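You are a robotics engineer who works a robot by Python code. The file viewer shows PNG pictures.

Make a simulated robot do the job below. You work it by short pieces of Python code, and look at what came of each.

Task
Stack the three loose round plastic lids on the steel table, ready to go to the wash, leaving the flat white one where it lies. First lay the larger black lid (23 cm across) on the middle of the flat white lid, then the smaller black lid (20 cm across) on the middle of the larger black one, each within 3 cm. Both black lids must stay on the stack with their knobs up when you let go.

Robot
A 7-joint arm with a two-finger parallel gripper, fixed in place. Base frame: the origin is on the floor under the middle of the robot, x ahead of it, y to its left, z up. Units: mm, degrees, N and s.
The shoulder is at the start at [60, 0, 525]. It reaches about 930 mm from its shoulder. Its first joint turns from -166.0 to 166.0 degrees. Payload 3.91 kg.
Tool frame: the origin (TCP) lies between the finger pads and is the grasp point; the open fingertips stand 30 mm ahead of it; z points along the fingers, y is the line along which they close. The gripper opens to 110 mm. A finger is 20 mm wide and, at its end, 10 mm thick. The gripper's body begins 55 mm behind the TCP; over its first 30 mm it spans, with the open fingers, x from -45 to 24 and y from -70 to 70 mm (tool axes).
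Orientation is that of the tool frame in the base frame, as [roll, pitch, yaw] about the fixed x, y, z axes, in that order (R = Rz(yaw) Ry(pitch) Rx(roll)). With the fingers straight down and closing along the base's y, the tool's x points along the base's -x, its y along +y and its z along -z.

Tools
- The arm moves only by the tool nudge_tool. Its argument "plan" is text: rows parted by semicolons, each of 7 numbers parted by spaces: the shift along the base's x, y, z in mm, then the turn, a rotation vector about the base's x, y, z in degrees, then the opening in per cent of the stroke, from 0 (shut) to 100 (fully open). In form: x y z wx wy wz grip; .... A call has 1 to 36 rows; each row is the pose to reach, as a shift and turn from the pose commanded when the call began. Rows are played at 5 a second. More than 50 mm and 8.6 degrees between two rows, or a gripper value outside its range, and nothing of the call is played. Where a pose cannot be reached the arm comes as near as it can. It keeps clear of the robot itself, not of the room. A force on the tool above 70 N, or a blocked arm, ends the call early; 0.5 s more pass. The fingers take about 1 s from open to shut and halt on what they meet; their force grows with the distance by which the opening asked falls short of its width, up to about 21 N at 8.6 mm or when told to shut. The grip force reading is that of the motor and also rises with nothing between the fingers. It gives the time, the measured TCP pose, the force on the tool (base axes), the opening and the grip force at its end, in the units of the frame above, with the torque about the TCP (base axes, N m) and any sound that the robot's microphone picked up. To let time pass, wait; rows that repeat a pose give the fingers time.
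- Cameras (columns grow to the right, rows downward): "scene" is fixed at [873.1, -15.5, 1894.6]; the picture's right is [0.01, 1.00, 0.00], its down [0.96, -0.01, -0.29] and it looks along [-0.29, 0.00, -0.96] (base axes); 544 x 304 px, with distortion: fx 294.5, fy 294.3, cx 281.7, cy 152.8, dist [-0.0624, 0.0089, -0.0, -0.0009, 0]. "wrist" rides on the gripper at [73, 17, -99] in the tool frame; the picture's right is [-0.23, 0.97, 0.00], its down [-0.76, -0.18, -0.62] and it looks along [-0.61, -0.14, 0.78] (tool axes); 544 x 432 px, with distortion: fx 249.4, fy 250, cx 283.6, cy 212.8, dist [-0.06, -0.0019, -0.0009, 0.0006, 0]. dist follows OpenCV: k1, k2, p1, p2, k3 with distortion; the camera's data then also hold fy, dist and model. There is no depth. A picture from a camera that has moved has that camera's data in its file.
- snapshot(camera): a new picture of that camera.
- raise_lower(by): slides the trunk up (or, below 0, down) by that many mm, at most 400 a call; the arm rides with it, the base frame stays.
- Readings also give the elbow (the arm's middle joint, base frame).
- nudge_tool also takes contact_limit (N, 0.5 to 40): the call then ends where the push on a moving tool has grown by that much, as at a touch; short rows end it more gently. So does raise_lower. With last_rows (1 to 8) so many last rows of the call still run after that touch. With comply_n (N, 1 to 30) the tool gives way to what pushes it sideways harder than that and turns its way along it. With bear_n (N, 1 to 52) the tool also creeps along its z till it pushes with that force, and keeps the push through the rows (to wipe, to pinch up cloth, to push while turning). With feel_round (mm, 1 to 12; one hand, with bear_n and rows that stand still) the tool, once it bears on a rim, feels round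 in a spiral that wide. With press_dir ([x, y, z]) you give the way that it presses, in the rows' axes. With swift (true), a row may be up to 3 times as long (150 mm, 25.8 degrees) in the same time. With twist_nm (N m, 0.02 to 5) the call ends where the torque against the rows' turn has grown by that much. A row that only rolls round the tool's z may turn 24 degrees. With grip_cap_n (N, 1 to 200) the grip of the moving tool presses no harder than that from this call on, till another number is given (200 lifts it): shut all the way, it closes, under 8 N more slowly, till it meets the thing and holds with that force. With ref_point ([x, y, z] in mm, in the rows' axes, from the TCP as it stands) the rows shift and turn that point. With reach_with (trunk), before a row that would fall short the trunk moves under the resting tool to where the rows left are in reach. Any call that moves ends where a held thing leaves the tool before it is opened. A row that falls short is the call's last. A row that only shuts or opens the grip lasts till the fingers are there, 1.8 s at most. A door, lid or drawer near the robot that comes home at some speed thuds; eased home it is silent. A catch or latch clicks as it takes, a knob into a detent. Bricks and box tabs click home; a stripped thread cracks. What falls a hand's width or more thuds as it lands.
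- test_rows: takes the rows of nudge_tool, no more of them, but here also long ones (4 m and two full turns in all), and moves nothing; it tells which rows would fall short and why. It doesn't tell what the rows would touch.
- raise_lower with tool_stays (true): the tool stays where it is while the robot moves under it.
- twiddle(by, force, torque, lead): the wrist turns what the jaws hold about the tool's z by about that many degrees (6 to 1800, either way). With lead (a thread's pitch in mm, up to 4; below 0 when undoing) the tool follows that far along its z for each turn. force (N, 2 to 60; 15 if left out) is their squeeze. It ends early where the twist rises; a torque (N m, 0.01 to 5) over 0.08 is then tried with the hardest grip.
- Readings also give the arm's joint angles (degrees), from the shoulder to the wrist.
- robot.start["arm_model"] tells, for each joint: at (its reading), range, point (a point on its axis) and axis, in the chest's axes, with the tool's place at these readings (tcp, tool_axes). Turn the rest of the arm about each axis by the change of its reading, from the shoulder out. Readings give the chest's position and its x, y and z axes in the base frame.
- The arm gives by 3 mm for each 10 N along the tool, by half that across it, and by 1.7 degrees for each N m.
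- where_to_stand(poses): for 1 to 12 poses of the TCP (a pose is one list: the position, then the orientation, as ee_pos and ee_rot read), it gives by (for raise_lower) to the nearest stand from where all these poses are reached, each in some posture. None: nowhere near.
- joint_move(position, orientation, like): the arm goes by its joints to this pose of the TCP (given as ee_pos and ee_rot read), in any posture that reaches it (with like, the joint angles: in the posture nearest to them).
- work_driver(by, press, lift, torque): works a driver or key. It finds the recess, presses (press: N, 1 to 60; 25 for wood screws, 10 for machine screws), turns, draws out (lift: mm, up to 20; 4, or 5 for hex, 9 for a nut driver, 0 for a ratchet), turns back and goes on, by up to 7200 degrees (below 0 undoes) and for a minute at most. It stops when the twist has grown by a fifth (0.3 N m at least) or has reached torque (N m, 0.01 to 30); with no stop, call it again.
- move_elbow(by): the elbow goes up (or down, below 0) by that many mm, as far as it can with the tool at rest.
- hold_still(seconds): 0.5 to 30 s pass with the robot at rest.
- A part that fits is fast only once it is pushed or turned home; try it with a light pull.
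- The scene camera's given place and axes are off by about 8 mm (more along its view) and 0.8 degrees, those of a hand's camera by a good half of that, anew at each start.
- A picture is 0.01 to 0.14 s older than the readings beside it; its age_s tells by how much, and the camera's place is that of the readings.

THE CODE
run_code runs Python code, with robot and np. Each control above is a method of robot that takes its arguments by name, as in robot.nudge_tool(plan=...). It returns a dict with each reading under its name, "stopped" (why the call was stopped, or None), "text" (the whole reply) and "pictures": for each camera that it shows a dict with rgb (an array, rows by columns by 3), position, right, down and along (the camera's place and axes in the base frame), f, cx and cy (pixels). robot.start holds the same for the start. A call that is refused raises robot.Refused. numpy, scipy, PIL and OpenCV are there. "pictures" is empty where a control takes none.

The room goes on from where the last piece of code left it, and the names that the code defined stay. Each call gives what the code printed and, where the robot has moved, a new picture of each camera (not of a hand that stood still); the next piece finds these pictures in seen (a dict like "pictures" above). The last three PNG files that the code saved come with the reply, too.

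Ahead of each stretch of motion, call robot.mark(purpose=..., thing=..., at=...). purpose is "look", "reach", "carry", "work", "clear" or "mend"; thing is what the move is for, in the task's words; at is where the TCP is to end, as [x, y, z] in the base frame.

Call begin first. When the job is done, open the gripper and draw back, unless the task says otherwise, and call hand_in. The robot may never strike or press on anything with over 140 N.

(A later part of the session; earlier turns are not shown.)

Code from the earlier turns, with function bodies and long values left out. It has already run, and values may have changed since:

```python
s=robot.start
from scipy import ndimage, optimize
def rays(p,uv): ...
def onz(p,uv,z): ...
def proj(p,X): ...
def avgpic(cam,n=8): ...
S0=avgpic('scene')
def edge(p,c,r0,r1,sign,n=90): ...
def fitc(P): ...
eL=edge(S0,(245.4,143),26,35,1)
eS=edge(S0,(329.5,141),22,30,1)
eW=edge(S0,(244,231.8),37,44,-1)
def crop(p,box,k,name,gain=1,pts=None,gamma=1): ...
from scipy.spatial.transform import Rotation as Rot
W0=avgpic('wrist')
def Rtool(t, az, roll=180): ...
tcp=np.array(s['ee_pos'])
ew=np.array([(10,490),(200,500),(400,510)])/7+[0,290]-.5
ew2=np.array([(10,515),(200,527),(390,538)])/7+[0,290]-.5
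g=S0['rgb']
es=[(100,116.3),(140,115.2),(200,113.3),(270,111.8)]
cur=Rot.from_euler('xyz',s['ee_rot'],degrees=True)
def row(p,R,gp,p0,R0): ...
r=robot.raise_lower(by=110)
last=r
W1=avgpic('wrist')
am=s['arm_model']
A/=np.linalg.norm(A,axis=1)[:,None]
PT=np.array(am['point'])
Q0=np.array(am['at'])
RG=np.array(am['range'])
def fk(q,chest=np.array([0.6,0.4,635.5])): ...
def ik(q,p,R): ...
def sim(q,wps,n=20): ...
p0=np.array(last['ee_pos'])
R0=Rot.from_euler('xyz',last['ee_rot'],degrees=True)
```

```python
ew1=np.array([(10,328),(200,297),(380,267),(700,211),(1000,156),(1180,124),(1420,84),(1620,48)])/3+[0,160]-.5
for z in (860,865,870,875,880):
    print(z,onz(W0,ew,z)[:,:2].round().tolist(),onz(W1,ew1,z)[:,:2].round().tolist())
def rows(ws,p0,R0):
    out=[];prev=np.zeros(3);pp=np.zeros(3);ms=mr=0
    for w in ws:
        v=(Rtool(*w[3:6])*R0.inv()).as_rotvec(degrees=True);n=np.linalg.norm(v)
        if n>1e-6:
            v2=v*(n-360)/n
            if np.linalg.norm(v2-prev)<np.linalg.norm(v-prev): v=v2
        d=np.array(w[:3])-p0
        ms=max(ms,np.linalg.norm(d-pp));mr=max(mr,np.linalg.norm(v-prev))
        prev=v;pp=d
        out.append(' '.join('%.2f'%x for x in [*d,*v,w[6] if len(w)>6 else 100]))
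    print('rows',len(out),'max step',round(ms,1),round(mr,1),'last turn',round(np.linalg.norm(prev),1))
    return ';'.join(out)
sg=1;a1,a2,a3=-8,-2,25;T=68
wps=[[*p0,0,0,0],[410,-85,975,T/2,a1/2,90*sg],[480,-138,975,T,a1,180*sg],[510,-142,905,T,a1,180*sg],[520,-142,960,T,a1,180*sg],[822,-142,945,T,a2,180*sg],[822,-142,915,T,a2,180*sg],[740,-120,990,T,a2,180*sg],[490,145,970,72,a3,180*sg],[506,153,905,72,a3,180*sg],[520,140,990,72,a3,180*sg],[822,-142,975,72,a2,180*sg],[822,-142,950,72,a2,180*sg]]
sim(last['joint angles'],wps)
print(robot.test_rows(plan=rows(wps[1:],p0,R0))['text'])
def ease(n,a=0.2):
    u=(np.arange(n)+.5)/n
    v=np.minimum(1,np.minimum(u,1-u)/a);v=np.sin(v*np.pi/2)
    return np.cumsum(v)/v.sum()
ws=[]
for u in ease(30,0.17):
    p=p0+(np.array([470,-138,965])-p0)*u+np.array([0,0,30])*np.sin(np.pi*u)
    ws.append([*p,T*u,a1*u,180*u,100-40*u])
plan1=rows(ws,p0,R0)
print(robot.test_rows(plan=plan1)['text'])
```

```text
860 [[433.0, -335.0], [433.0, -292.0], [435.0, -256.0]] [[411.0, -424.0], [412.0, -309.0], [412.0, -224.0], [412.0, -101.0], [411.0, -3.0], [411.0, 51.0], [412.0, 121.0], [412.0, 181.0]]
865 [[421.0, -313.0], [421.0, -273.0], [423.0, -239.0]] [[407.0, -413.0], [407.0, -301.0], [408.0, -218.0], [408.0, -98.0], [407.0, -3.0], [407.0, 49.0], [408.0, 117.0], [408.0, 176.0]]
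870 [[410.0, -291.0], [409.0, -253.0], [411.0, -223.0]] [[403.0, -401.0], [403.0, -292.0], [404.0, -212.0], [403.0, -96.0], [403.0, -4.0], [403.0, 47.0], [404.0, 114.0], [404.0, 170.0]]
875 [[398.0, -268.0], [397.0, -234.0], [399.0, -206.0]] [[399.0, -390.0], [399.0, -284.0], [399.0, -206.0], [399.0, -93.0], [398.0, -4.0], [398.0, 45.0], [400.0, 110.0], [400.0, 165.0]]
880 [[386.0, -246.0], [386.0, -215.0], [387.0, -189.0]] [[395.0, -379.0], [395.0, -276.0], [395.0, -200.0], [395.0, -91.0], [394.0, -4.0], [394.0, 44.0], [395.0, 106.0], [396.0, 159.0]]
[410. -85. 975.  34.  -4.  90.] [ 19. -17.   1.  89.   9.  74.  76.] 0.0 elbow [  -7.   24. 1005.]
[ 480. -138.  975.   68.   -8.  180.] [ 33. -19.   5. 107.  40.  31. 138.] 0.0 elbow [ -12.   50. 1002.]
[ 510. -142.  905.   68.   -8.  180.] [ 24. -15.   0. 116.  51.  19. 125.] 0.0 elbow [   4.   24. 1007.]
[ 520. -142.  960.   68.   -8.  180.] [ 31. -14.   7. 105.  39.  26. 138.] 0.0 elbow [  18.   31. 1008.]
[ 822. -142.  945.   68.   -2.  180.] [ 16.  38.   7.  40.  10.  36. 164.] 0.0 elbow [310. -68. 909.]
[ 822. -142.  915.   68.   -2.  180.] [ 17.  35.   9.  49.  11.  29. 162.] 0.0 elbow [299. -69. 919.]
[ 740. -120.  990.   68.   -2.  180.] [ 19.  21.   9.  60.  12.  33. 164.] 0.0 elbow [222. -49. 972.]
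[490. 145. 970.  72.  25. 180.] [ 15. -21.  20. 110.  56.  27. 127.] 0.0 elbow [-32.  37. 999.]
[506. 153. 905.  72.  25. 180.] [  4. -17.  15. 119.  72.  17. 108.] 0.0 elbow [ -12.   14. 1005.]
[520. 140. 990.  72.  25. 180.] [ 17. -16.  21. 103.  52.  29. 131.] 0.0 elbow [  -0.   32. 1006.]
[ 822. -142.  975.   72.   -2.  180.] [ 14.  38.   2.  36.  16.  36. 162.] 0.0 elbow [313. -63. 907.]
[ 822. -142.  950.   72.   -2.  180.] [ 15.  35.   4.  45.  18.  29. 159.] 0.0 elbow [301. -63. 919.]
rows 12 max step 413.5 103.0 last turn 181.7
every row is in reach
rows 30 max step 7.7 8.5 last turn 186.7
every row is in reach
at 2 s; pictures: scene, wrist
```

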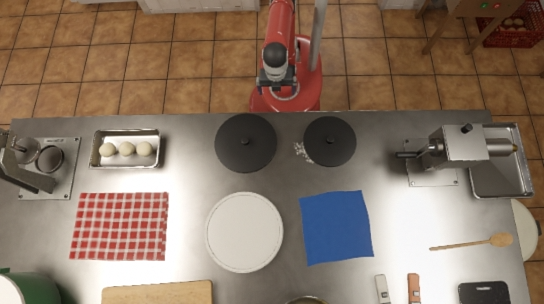

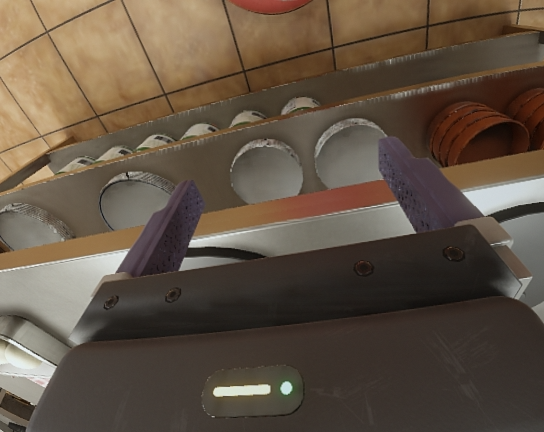

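```python
robot.mark(purpose="reach",thing="larger black lid",at=[470,-138,965])
last=robot.nudge_tool(plan=plan1)
print(last['text'])
cmd=np.array(ws[-1])
W2=avgpic('wrist')
crop(W2,(0,0,544,432),3,'a.png',gain=1.2)
```

```text
time_s: 8.4
ee_pos: [468.5, -138.7, 964.1]
ee_rot: [-179.9, -67.9, -8.2]
ft_force: [0.4, 0.3, -1.1]
ft_torque: [0.0, 0.02, -0.02]
opening: 66.9
gripper_force: 0.0
joint angles: [28.4, -20.7, 0.9, 109.9, 39.0, 29.9, 137.7]
elbow: [-23.5, 47.4, 999.9]
joints allow a turn about the tool's z of: [40.0, -360.0]
trunk travel left (down, up): [-190.0, 0.0]
chest position: [0.4, 0.4, 635.5]
chest axes: [[1.0, 0.0, -0.0002], [0.0, 1.0, -0.0009], [0.0002, 0.0009, 1.0]]
at 8 s; pictures: scene, wrist, a.png
```

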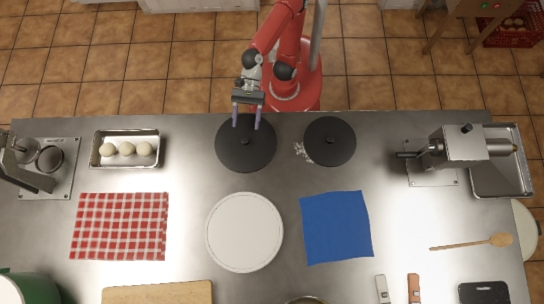

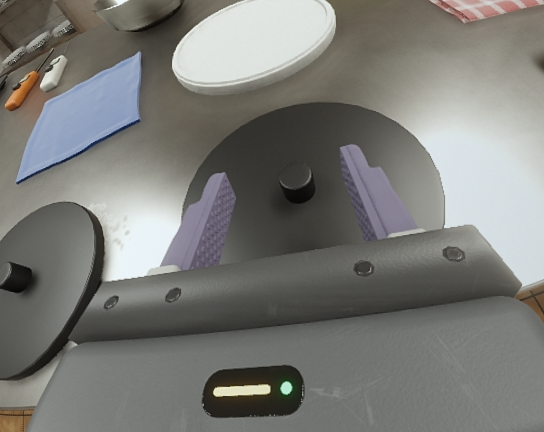

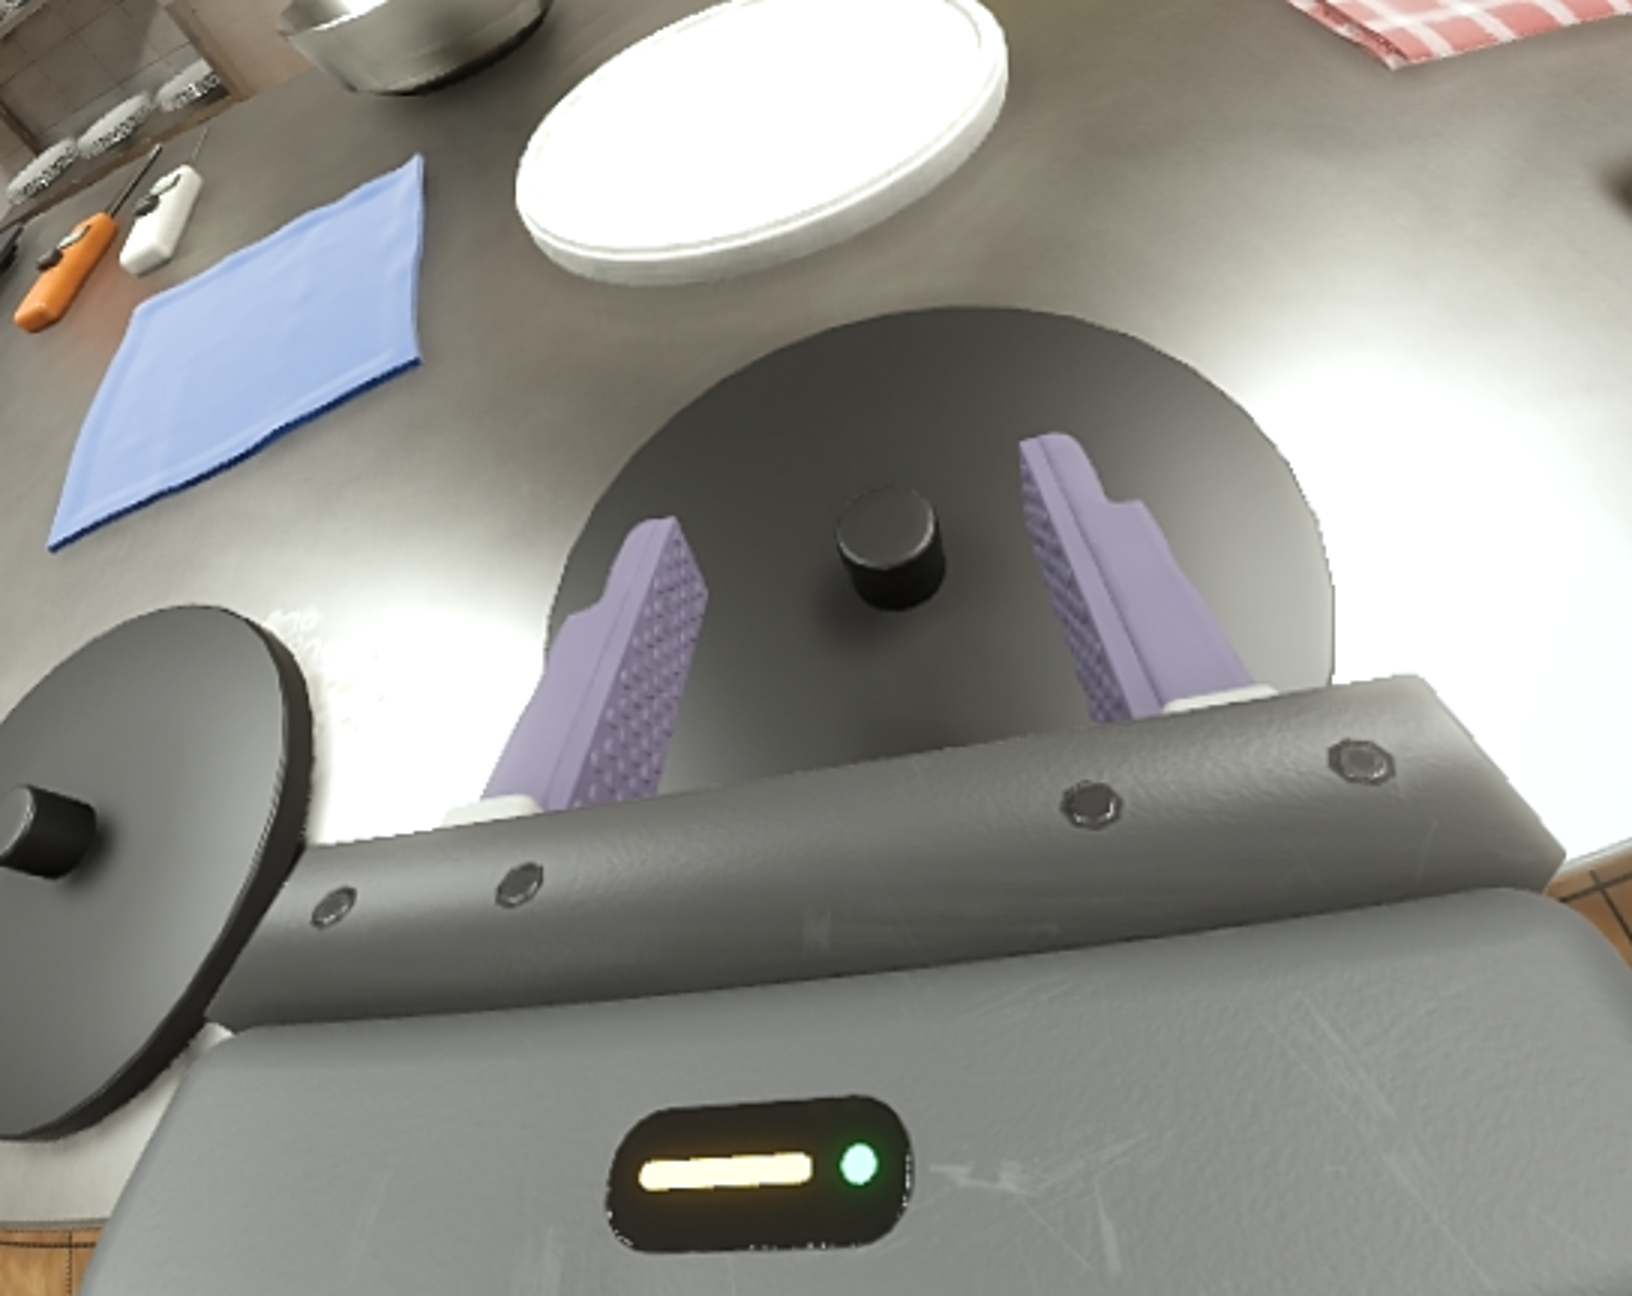

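```python
def c3(l,k=3,o=(0,0)): return np.array(l,float)/k+o-.5
rimL=c3([(549,630),(567,565),(610,485),(680,408),(750,361),(850,321),(970,305),(1080,320),(1180,365),(1260,432),(1310,513),(1333,600),(1333,670)])
rimS=c3([(10,732),(70,665),(130,620),(190,604),(240,620),(275,675),(283,750),(268,840),(230,922),(170,1010),(100,1085),(30,1130)])
rimSb=c3([(305,690),(314,760),(303,845),(190,1040),(130,1098),(70,1133)])
for z in (874,878,882,886,890,894):
    print(z,fitc(onz(W2,rimL,z)),fitc(onz(W2,rimS,z)),fitc(onz(W2,rimSb,z)))
crop(W2,(265,150,330,215),16,'a.png',gain=2.2)
crop(W2,(0,245,65,310),16,'b.png',gain=2)
crop(W2,(160,0,350,110),8,'c.png',gain=1,gamma=2)
Rm=Rot.from_euler('xyz',last['ee_rot'],degrees=True);pm=np.array(last['ee_pos'])
print((proj(W2,[pm+Rm.apply([x,y,30]) for x in (10,-10) for y in (-33.4,33.4)])+.5)*3)
```

```text
874 (array([ 541.48021779, -151.00097965,  123.59554708]), np.float64(0.49091093995409096)) (array([539.56745922, 176.45778116, 100.23652975]), np.float64(1.3257409773647524)) (array([529.32672031, 157.45212943,  94.90376577]), np.float64(0.5113494157023624))
878 (array([ 538.67219863, -150.91589983,  121.07637575]), np.float64(0.48272701909047555)) (array([536.80069985, 169.87024035,  98.19692699]), np.float64(1.2973205806758656)) (array([526.76070536, 151.22166802,  92.95286689]), np.float64(0.5037628274155139))
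882 (array([ 535.86431974, -150.83086346,  118.55712494]), np.float64(0.4744757077003925)) (array([534.03404886, 163.28234885,  96.15720044]), np.float64(1.2690330400858727)) (array([524.19501074, 144.9919081 ,  91.00245473]), np.float64(0.4960885004766453))
886 (array([ 533.05658385, -150.74587265,  116.03779369]), np.float64(0.4661550750852115)) (array([531.26751186, 156.69408625,  94.11733892]), np.float64(1.2408823980060149)) (array([521.62965137, 138.76288473,  89.05255297]), np.float64(0.4883219360529196))
890 (array([ 530.24899269, -150.66092837,  113.51838157]), np.float64(0.45776446537726656)) (array([528.50109321, 150.10544673,  92.07733853]), np.float64(1.2128681902317595)) (array([519.06464299, 132.53463541,  87.10318705]), np.float64(0.48045831602110667))
894 (array([ 527.44154891, -150.57603236,  110.99888772]), np.float64(0.4493023896628472)) (array([525.73480328, 143.51640444,  90.03718516]), np.float64(1.1849944971279527)) (array([516.49999819, 126.30718939,  85.15437596]), np.float64(0.4724938758349424))
[[ 677.44050855  530.22136108]
 [1018.72104757  458.26772375]
 [ 711.83222746  610.26602893]
 [1028.2347083   549.04387902]]
at 8 s; pictures: a.png, b.png, c.png
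```

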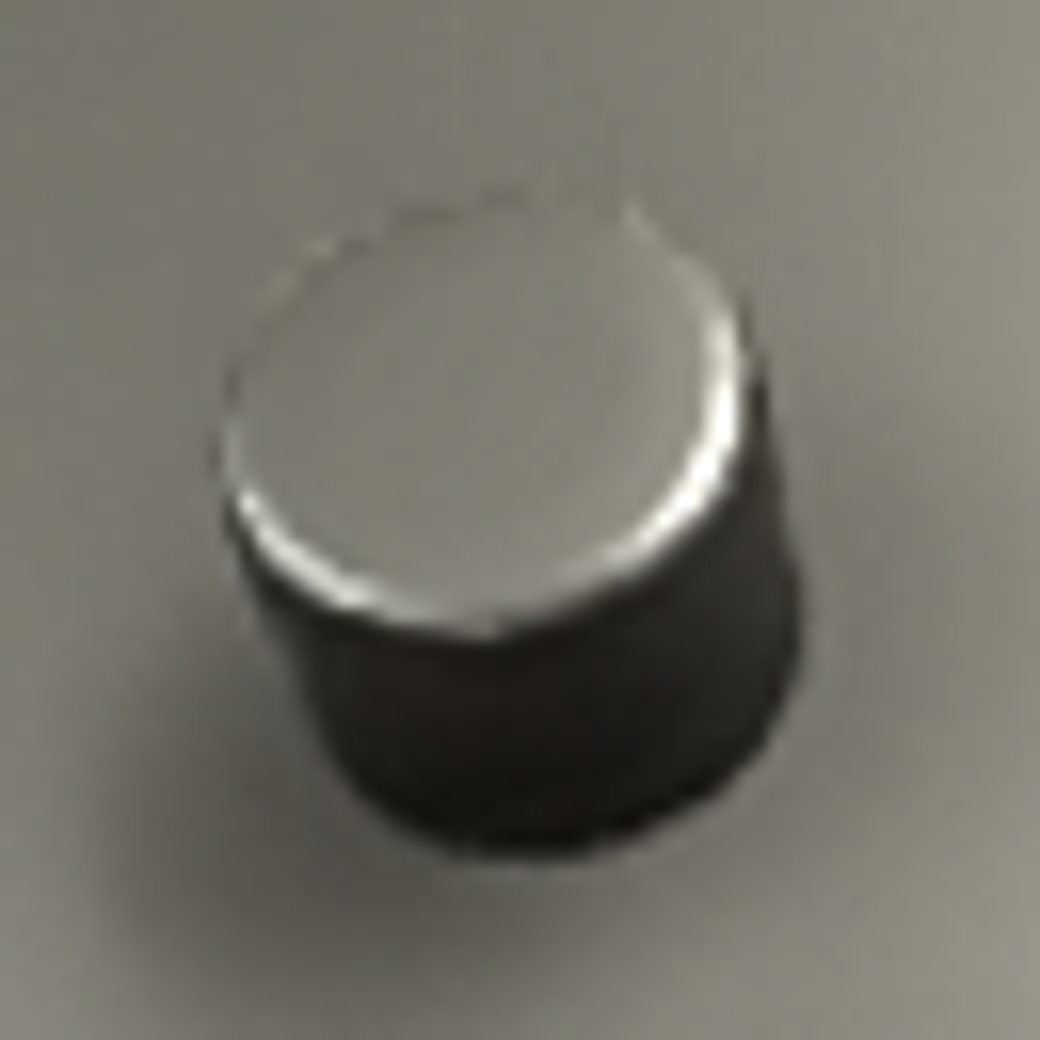

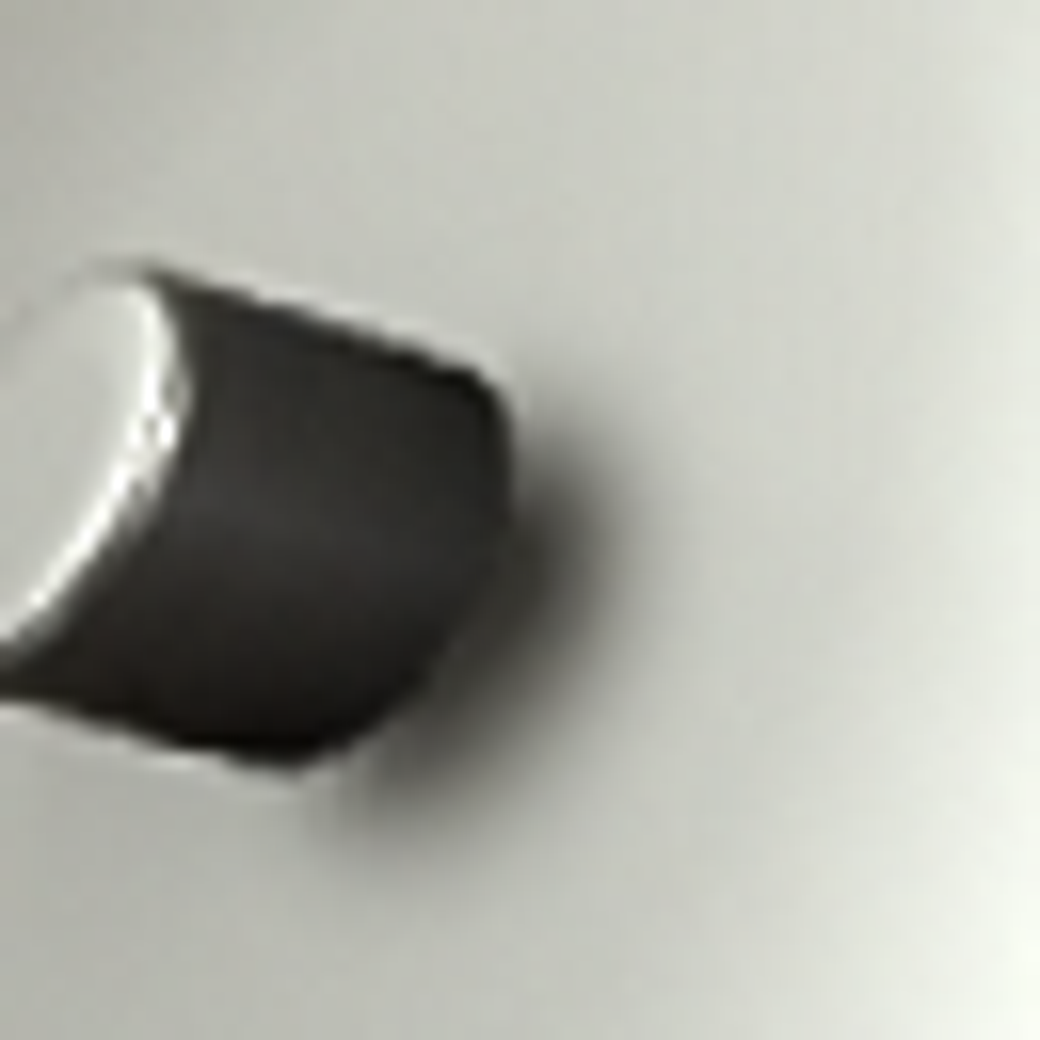

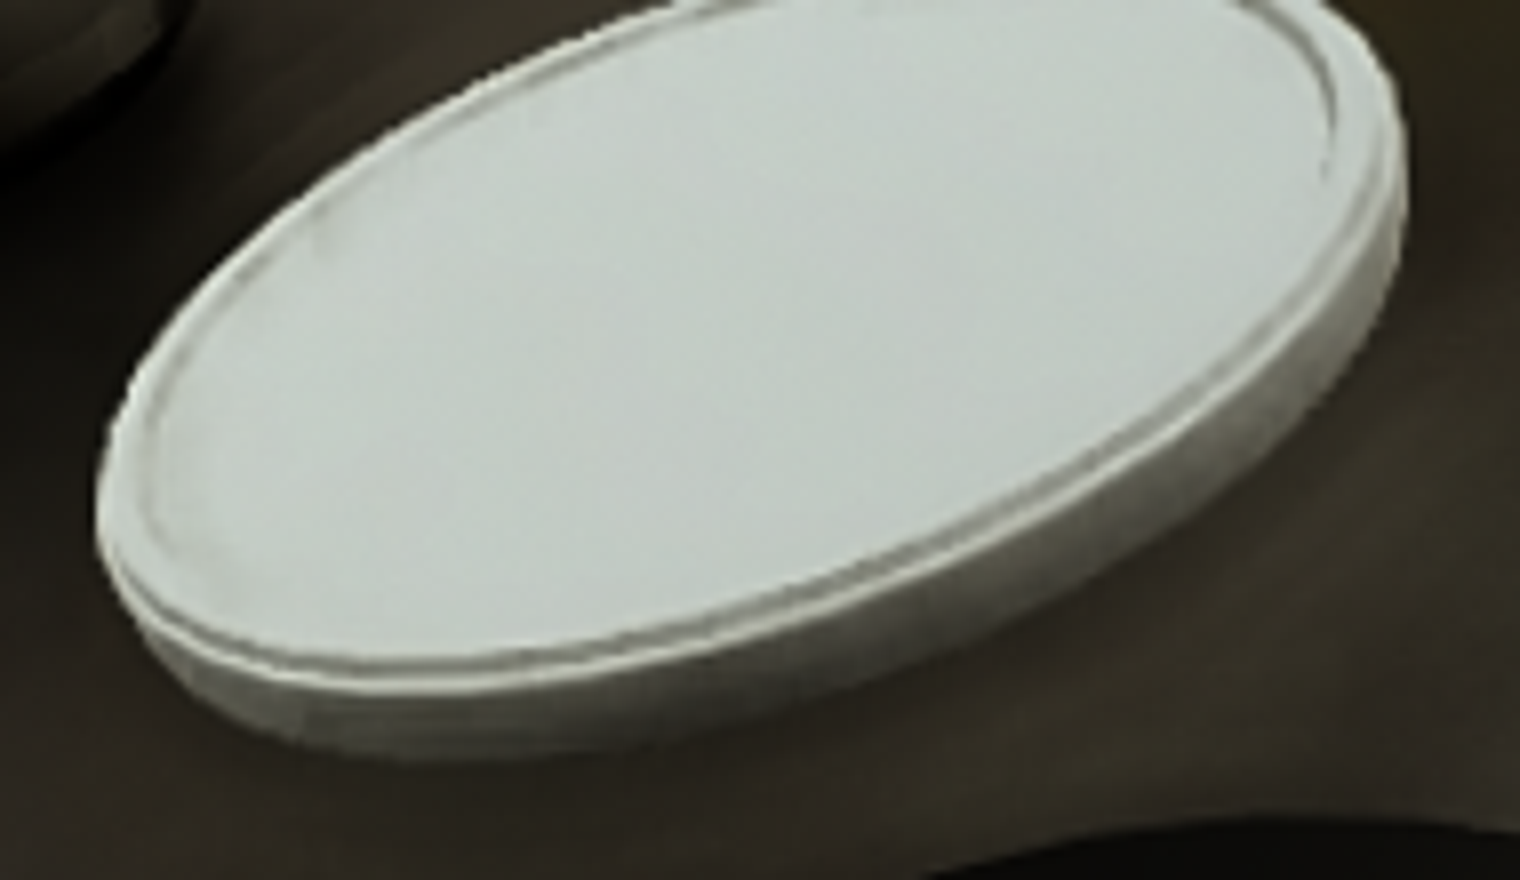

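```python
ktL=c3([(228,440),(255,320),(330,245),(420,208),(520,195),(630,212),(705,280),(735,380),(705,485),(630,565),(490,628),(350,600),(260,525)],16,(265,150))
kbL=c3([(345,775),(420,840),(520,862),(620,845),(710,795),(775,720),(800,630)],16,(265,150))
ktS=c3([(30,310),(110,272),(155,310),(170,400),(130,490),(80,565),(15,630)],16,(0,245))
kbS=c3([(505,410),(512,490),(480,590),(430,680),(360,745),(300,768)],16,(0,245))
wTop=c3([(130,595),(230,660),(400,690),(600,672),(800,618),(1000,537),(1200,415),(1330,285),(1395,170)],8,(160,0))
wFar=c3([(100,460),(135,375),(220,265),(350,155),(500,68),(650,7),(1330,5),(1385,70)],8,(160,0))
wBot=c3([(200,700),(300,747),(430,765),(620,750),(820,700),(1020,620),(1200,510),(1320,400),(1385,290)],8,(160,0))
crop(W2,(195,155,260,220),14,'a.png',gain=1.4)
crop(W2,(320,130,385,195),14,'b.png',gain=1.4)
S2=avgpic('scene')
crop(S2,(215,40,295,150),10,'c.png',gain=1.5,pts=proj(S2,[pm+Rm.apply([0,y,30]) for y in (-38.4,38.4)]))
for z in (886,890,894,898,905,910,914,918,922):
    print(z,*[fitc(onz(W2,e,z))[0].round(1) for e in (ktL,kbL,ktS,kbS)])
for z in (870,874,878,886,890,894,898):
    print(z,*[fitc(onz(W2,e,z))[0].round(1) for e in (wBot,wTop,wFar)])
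```

```text
886 [ 550.2 -150.5   15.3] [ 531.9 -150.1   13.8] [549.5 203.5  14.4] [531.2 160.9  13.6]
890 [ 547.  -150.4   15. ] [ 529.2 -150.1   13.5] [546.4 195.9  14.1] [528.4 154.2  13.3]
894 [ 543.8 -150.3   14.6] [ 526.4 -150.    13.2] [543.2 188.3  13.8] [525.6 147.5  13. ]
898 [ 540.7 -150.3   14.3] [ 523.6 -149.9   12.9] [540.1 180.6  13.5] [522.9 140.8  12.7]
905 [ 535.1 -150.1   13.7] [ 518.7 -149.8   12.4] [534.5 167.3  12.9] [-43655.1 -76564.9  88496.5]
910 [ 531.1 -150.    13.3] [ 515.3 -149.7   12. ] [530.6 157.8  12.5] [-49878.  -87464.1 101038.3]
914 [ 528. -150.   13.] [-139014.7   -3647.5  139562.6] [527.4 150.2  12.2] [-44262.9 -77773.7  89831.7]
918 [ 524.8 -149.9   12.6] [-132349.    -3476.9  132892.2] [524.2 142.6  11.9] [-46821.1 -82303.8  95027.1]
922 [ 521.6 -149.8   12.3] [-203691.7   -5185.7  204252.8] [521.1 135.   11.6] [-39163.2 -69039.6  79704.2]
870 [ 861.3 -151.   137.5] [ 897.1 -152.1  147.1] [ 908.5 -153.7  148.5]
874 [ 852.2 -151.   134.7] [ 887.2 -152.   144.2] [ 898.5 -153.6  145.5]
878 [ 843.  -150.9  132. ] [ 877.4 -151.9  141.3] [ 888.4 -153.4  142.6]
886 [ 824.7 -150.7  126.5] [ 857.7 -151.6  135.4] [ 868.2 -153.2  136.6]
890 [ 815.6 -150.6  123.7] [ 847.8 -151.5  132.5] [ 858.1 -153.   133.7]
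894 [ 806.5 -150.5  121. ] [ 838.  -151.4  129.5] [ 848.  -152.9  130.7]
898 [ 797.3 -150.5  118.2] [ 828.1 -151.3  126.6] [ 838.  -152.7  127.7]
at 8 s; pictures: a.png, b.png, c.png
```

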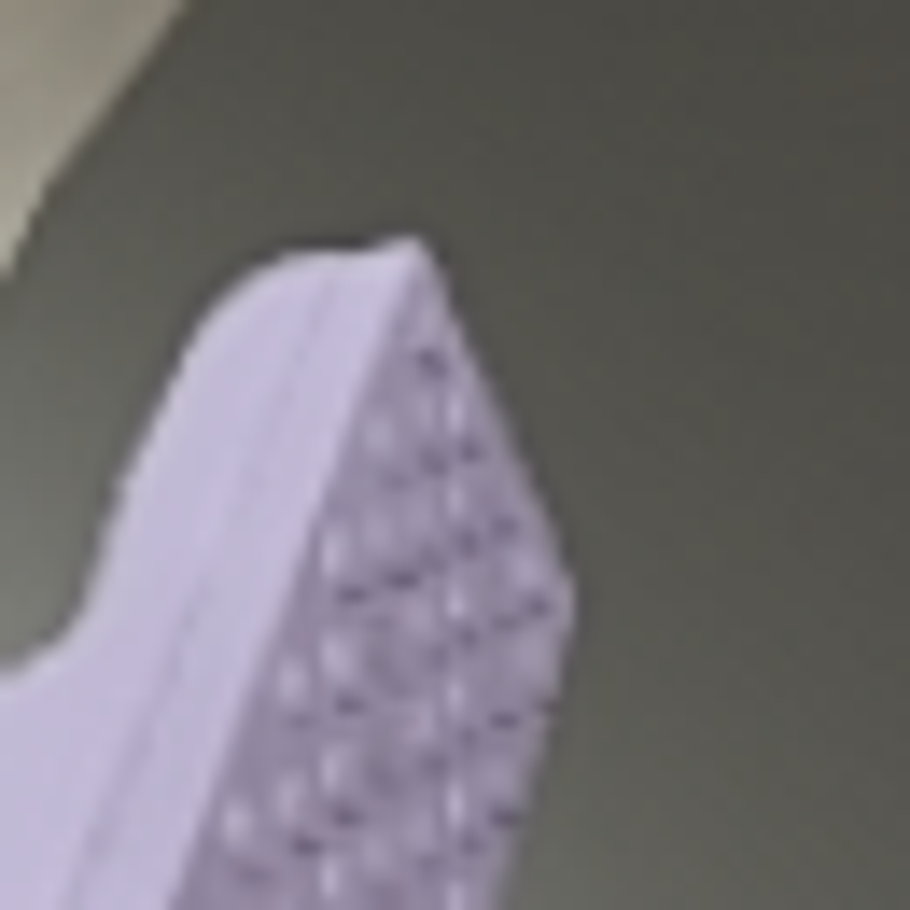

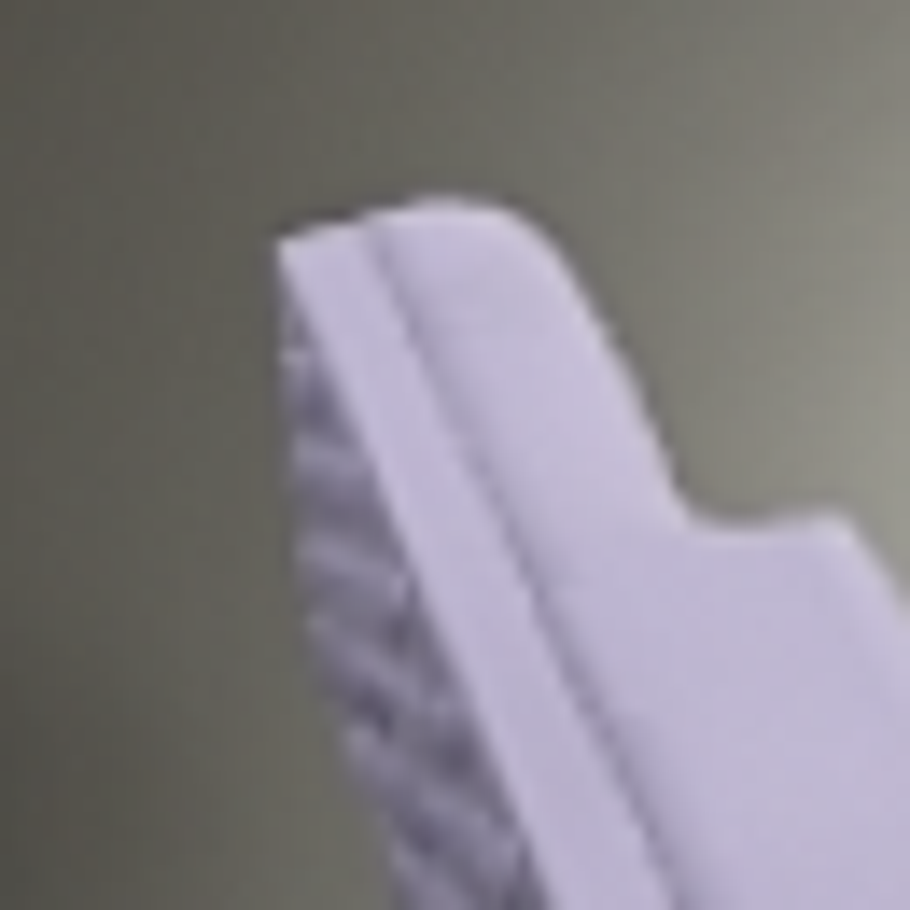

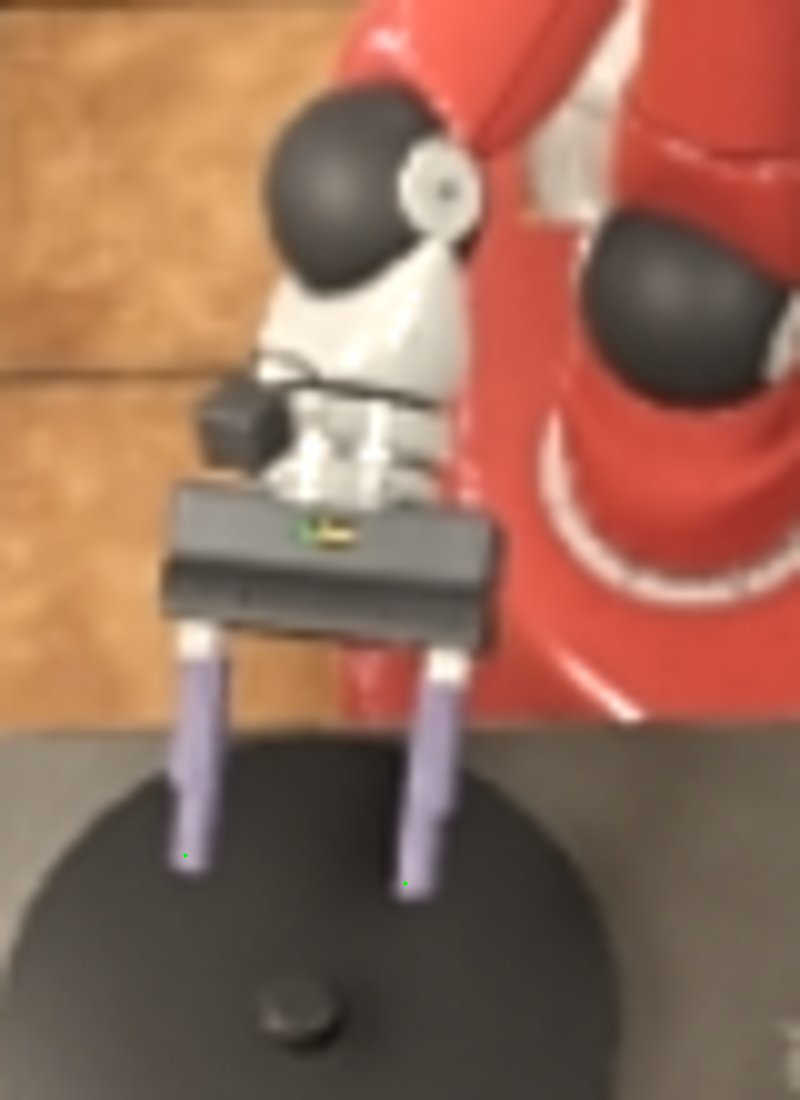

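```python
def corr(p,d):
    M=np.stack([p['right'],p['down'],p['along']],1)
    q=dict(p);q['position']=np.array(p['position'])+M@d[:3]
    M2=M@Rot.from_rotvec(d[3:],degrees=True).as_matrix()
    q['right'],q['down'],q['along']=M2.T
    return q
def circ_res(p,uv,c,z,r):
    P=onz(p,uv,z);d=P[:,:2]-c;a=np.arctan2(d[:,1],d[:,0])
    f=lambda a:proj(p,np.c_[c[0]+r*np.cos(a),c[1]+r*np.sin(a),np.full(len(a),z)])
    u=f(a);t=f(a+.01)-u;t/=np.linalg.norm(t,axis=1)[:,None]
    e=uv-u
    return e[:,0]*t[:,1]-e[:,1]*t[:,0]
tipuv=np.vstack([c3([(415,235),(578,605)],14,(195,155)),c3([(278,240),(308,640)],14,(320,130))])
tipX=np.array([pm+Rm.apply(v) for v in ([10,-33.4,30],[-10,-33.4,30],[10,33.4,30],[-10,33.4,30])])
stip=c3([(188,872),(414,898)],10,(215,40));stipX=np.array([pm+Rm.apply([0,y,30]) for y in (38.4,-38.4)])
stip0=c3([(207,966),(472,961)],9,(240,0));stip0X=np.array([tcp+[10,-60,-30],tcp+[10,60,-30]])
sk=c3([(400,402),(1255,388)],10,(205,100))
V=dict(zt=874,ex=400,ek=0,Lx=530,Ly=-150,Lr=115,Sx=528,Sy=160,Sr=98,zr=885,zb=890,zk=912,kr=13.3,Wx=845,Wy=-148,Wr=132,zw=891)
def resid(x,names,extra=None):
    dw,ds=x[:6],x[6:12];v=dict(zip(names,x[12:]))
    w0,w1,w2,s0=corr(W0,dw),corr(W1,dw),corr(W2,dw),corr(S0,ds)
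    L=np.array([v['Lx'],v['Ly']]);S_=np.array([v['Sx'],v['Sy']]);Wc=np.array([v['Wx'],v['Wy']])
    o=[dw[:3]/2.7,dw[3:]/.27,ds[:3]/[5,5,10],ds[3:]/.5]
    for p,e,sg in ((w0,ew,1.5),(w1,ew1,1.5),(s0,np.array([(60,116.4),(100,115.1),(140,114.3),(170,113.5),(200,113.1),(300,111.2)]),3)):
        P=onz(p,e,v['zt']-1);o.append((P[:,0]-v['ex']-v['ek']*P[:,1]/1000)/sg)
    o+=[circ_res(w2,rimL,L,v['zr'],v['Lr'])/.7,circ_res(w2,rimS,S_,v['zr'],v['Sr'])/1,circ_res(w2,rimSb,S_,v['zt'],v['Sr'])/2,
        circ_res(w2,ktL,L,v['zk'],v['kr']-.5)/.7,circ_res(w2,kbL,L,v['zb'],v['kr'])/.7,circ_res(w2,ktS,S_,v['zk'],v['kr']-.5)/1.5,circ_res(w2,kbS,S_,v['zb'],v['kr'])/1.5,
        circ_res(w2,wTop,Wc,v['zw'],v['Wr'])/.7,circ_res(w2,wBot,Wc,v['zt'],v['Wr'])/.7,
        circ_res(s0,eL[::4],L,v['zr']-3,v['Lr']+.7)/.4,circ_res(s0,eS[::4],S_,v['zr']-3,v['Sr']+.7)/.4,circ_res(s0,eW[::4],Wc,v['zw'],v['Wr'])/.4,
        (proj(w2,tipX)-tipuv).ravel()/1.2,(proj(s0,stipX)-stip).ravel()/.5,(proj(s0,stip0X)-stip0).ravel()/.6,
        (proj(s0,[[*L,v['zk']],[*S_,v['zk']]])-sk).ravel()/.5]
    if extra: o+=extra(dw,ds,v)
    return o
names=list(V)
sol=optimize.least_squares(lambda x:np.concatenate(resid(x,names)),np.r_[np.zeros(12),list(V.values())],loss='soft_l1')
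sd=np.sqrt(np.diag(np.linalg.inv(sol.jac.T@sol.jac)))
print(sol.x[:12].round(2));print({n:(round(float(a),1),round(float(b),1)) for n,a,b in zip(names,sol.x[12:],sd[12:])})
print([round(float(np.sqrt(np.mean(e**2))),2) for e in resid(sol.x,names)])
```

```text
[ 0.71  3.03 -0.3  -0.16 -0.15  0.05 -0.76 -5.44  4.72 -0.13 -0.2   0.73]
{'zt': (878.0, 1.0), 'ex': (402.3, 1.2), 'ek': (1.3, 5.0), 'Lx': (525.2, 0.9), 'Ly': (-149.1, 0.5), 'Lr': (113.3, 0.7), 'Sx': (525.1, 1.5), 'Sy': (154.7, 1.5), 'Sr': (95.9, 0.6), 'zr': (889.6, 1.1), 'zb': (889.8, 1.2), 'zk': (912.0, 1.1), 'kr': (13.4, 0.2), 'Wx': (835.6, 2.3), 'Wy': (-150.1, 1.4), 'Wr': (130.8, 0.8), 'zw': (892.6, 1.1)}
[0.67, 0.49, 0.69, 0.88, 0.36, 0.31, 0.24, 0.79, 1.88, 0.44, 0.48, 0.16, 0.26, 0.12, 0.55, 0.22, 0.49, 0.6, 0.32, 0.68, 0.6, 0.22, 0.53]
at 8 s; pictures: none, as the robot has not moved
```

```python
dw,ds=sol.x[:6],sol.x[6:12];V=dict(zip(names,sol.x[12:]))
def state(r): return np.array(r['ee_pos']),Rot.from_euler('xyz',r['ee_rot'],degrees=True)
cmd=np.array([*last['ee_pos'],68,-8,180,60.])
def go(ws,**kw):
    global cmd,last
    plan=rows(ws,cmd[:3],Rtool(*cmd[3:6]))
    t=robot.test_rows(plan=plan)['text']
    if 'every row is in reach' not in t:
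        print('NOT RUN',t);return None
    last=robot.nudge_tool(plan=plan,**kw)
    cmd=np.array(ws[-1],float)
    if last['stopped']: cmd[:3]=last['ee_pos']
    print(last['text'])
    return last
def line(a,b,n,e=.3): return [np.array(a,float)+(np.array(b,float)-np.array(a,float))*u for u in ease(n,e)]
tgt=[508.7,-146.8,914,68,-8,180,50]
robot.mark(purpose="reach",thing="larger black lid",at=tgt[:3])
go(line(cmd,tgt,10),contact_limit=5)
W3=avgpic('wrist');r3=last
def ring(c,z,r,n=24):
    a=np.linspace(0,2*np.pi,n,endpoint=False);return np.c_[c[0]+r*np.cos(a),c[1]+r*np.sin(a),np.full(n,z)]
L=[V['Lx'],V['Ly']]
crop(W3,(210,110,380,270),7,'a.png',gain=1.6,pts=proj(corr(W3,dw),np.vstack([ring(L,V['zk'],13),ring(L,V['zb'],13.4)])))
```

```text
rows 10 max step 8.2 0 last turn 0.0
time_s: 12.2
ee_pos: [509.2, -146.5, 915.3]
ee_rot: [179.3, -67.8, -7.3]
ft_force: [-0.8, 0.0, 0.4]
ft_torque: [0.02, 0.02, 0.02]
opening: 55.2
gripper_force: 0.1
joint angles: [22.3, -15.0, -2.0, 113.6, 46.5, 20.6, 128.5]
elbow: [6.8, 20.5, 1007.9]
joints allow a turn about the tool's z of: [50.0, -360.0]
trunk travel left (down, up): [-190.0, 0.0]
chest position: [0.6, 0.3, 635.5]
chest axes: [[1.0, 0.0, -0.0004], [0.0, 1.0, -0.0007], [0.0004, 0.0007, 1.0]]
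at 12 s; pictures: scene, wrist, a.png
```

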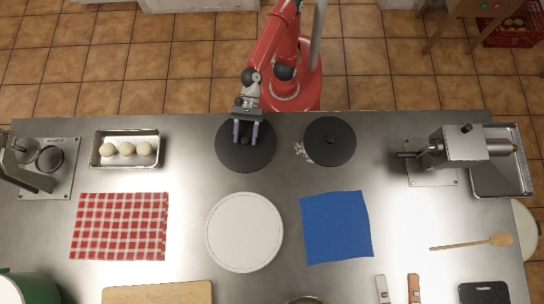

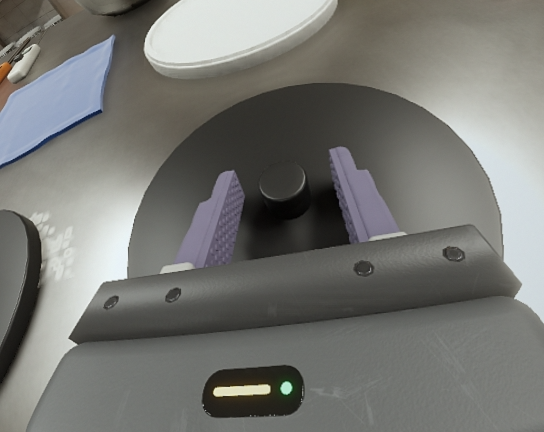

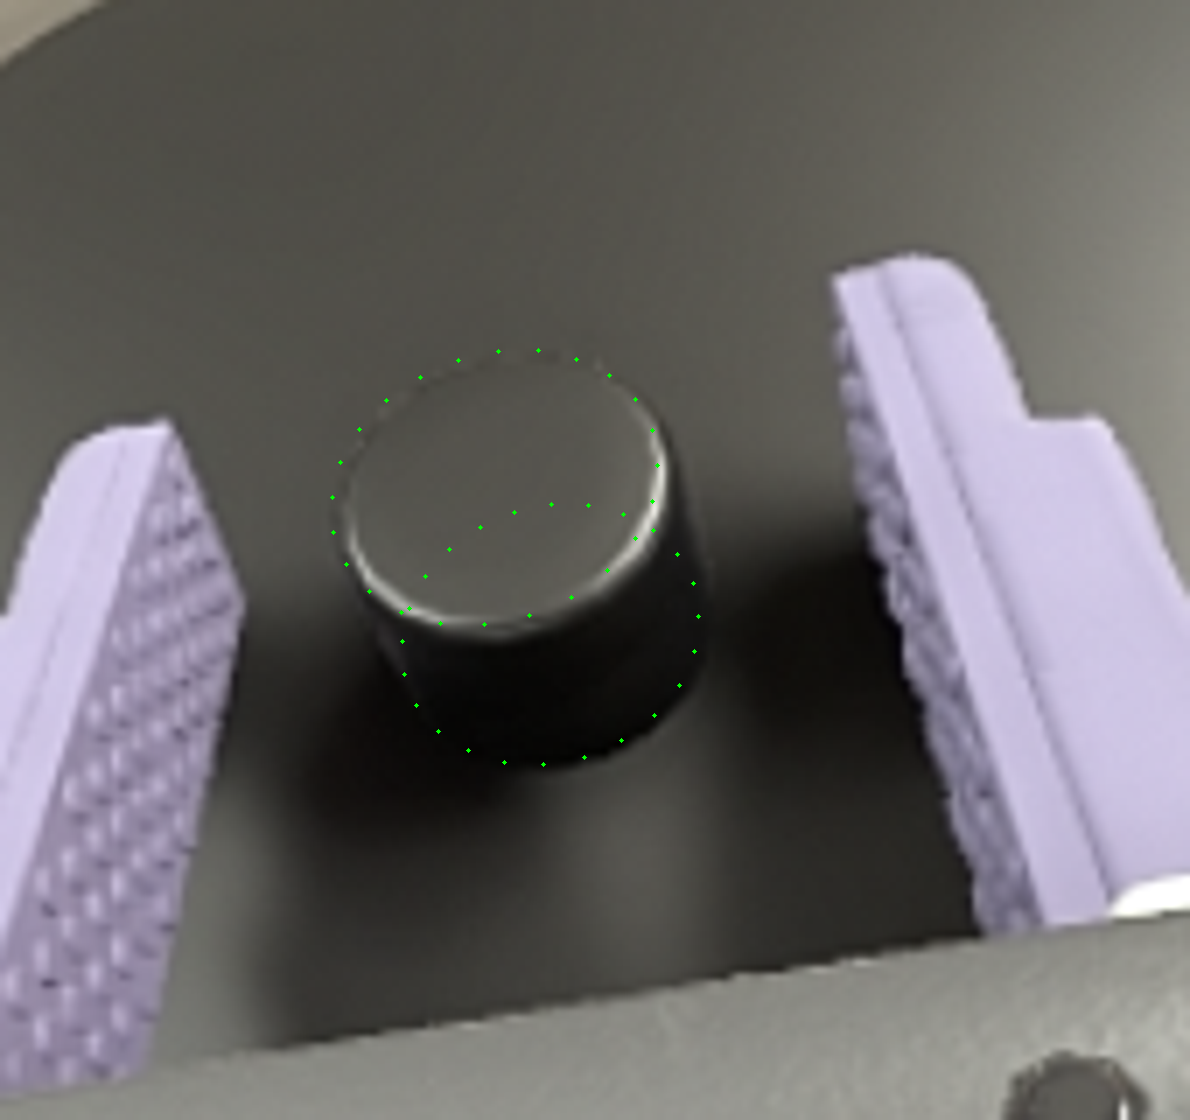

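```python
w=cmd.copy();w[6]=0
go([w])
W4=avgpic('wrist');r4=last
Wc=[V['Wx'],V['Wy']]
crop(W4,(0,0,544,300),3,'a.png',gain=1.1,pts=proj(corr(W4,dw),np.vstack([ring(L,V['zk'],13),ring(L,V['zr'],V['Lr'],60),ring(Wc,V['zw'],V['Wr'],60)])))
```

```text
rows 1 max step 0 0 last turn 0.0
time_s: 13.0
ee_pos: [508.8, -146.6, 915.0]
ee_rot: [179.1, -67.8, -7.3]
ft_force: [0.6, -1.1, 0.7]
mean force: [0.29, -0.28, 0.03]
ft_torque: [0.0, -0.06, -0.02]
opening: 26.8
gripper_force: 20.8
joint angles: [22.4, -15.1, -2.0, 113.7, 46.4, 20.5, 128.5]
elbow: [2.4, 22.6, 1005.2]
joints allow a turn about the tool's z of: [50.0, -360.0]
trunk travel left (down, up): [-190.0, 0.0]
chest position: [0.5, 0.2, 635.5]
chest axes: [[1.0, -0.0001, -0.0004], [0.0001, 1.0, -0.0006], [0.0004, 0.0006, 1.0]]
at 13 s; pictures: scene, wrist, a.png
```

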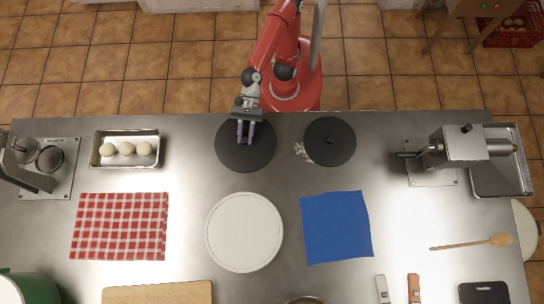

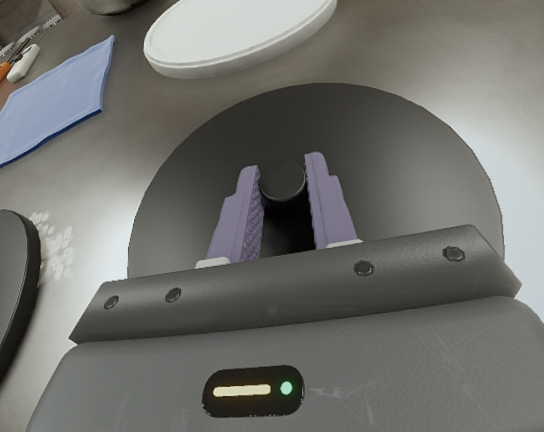

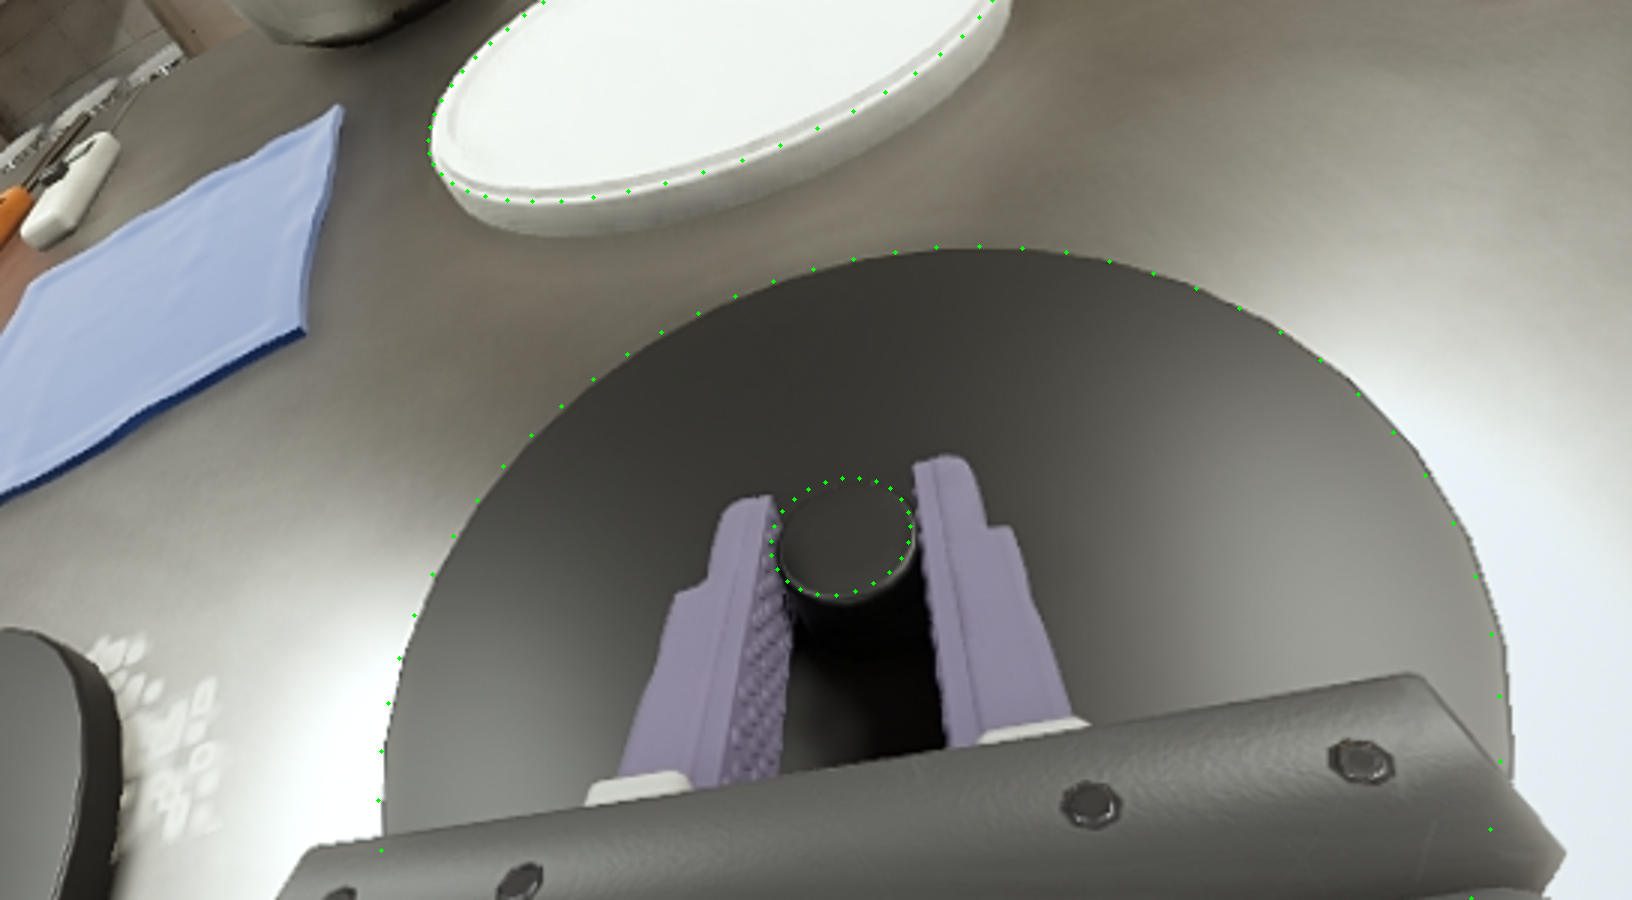

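```python
def bez(P,n,e=.3):
    P=np.array(P,float);m=len(P)-1
    from math import comb
    u=np.linspace(0,1,400)
    C=sum(comb(m,i)*(u**i*(1-u)**(m-i))[:,None]*P[i] for i in range(m+1))
    sl=np.r_[0,np.cumsum(np.linalg.norm(np.diff(C[:,:3],axis=0),axis=1))];sl/=sl[-1]
    return [np.array([np.interp(x,sl,C[:,j]) for j in range(P.shape[1])]) for x in ease(n,e)]
robot.mark(purpose="carry",thing="larger black lid",at=[819,-149,930])
ws=bez([cmd,[509,-147,985,68,-8,180,0],[600,-148,965,68,-5,180,0],[785,-149,958,68,-1,180,0]],17)
print(np.round(ws)[:,:3].tolist())
go(ws)
W5=avgpic('wrist');r5=last;S5=avgpic('scene')
p4,R4=state(r4);p5,R5=state(r5)
mv=lambda X,pa,Ra,pb,Rb:(Rb*Ra.inv()).apply(X-pa)+pb
lid=np.vstack([ring(L,V['zk'],13),ring(L,V['zr'],V['Lr'],60)])
crop(W5,(0,0,544,300),3,'a.png',gain=1.,pts=proj(corr(W5,dw),np.vstack([mv(lid,p4,R4,p5,R5),ring(Wc,V['zw'],V['Wr'],60)])))
crop(S5,(180,50,380,290),5,'b.png',gain=1.2)
```

```text
[[509.0, -147.0, 918.0], [510.0, -147.0, 928.0], [516.0, -147.0, 942.0], [532.0, -147.0, 955.0], [553.0, -147.0, 962.0], [575.0, -148.0, 965.0], [598.0, -148.0, 966.0], [621.0, -148.0, 966.0], [644.0, -148.0, 965.0], [667.0, -148.0, 964.0], [690.0, -148.0, 963.0], [713.0, -149.0, 961.0], [735.0, -149.0, 960.0], [755.0, -149.0, 959.0], [771.0, -149.0, 959.0], [781.0, -149.0, 958.0], [785.0, -149.0, 958.0]]
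rows 17 max step 22.9 0.6 last turn 7.0
time_s: 16.9
ee_pos: [785.3, -150.5, 958.8]
ee_rot: [179.3, -68.0, -0.7]
ft_force: [-0.3, -1.2, -0.7]
ft_torque: [0.04, 0.0, 0.03]
opening: 26.5
gripper_force: 21.3
joint angles: [16.8, 29.6, 3.0, 50.8, 20.6, 33.9, 156.1]
elbow: [269.5, -60.8, 941.5]
joints allow a turn about the tool's z of: [20.0, -360.0]
trunk travel left (down, up): [-190.0, 0.0]
chest position: [2.6, 0.4, 635.9]
chest axes: [[1.0, 0.0, -0.003], [0.0, 1.0, -0.0002], [0.003, 0.0002, 1.0]]
at 17 s; pictures: scene, wrist, a.png, b.png
```

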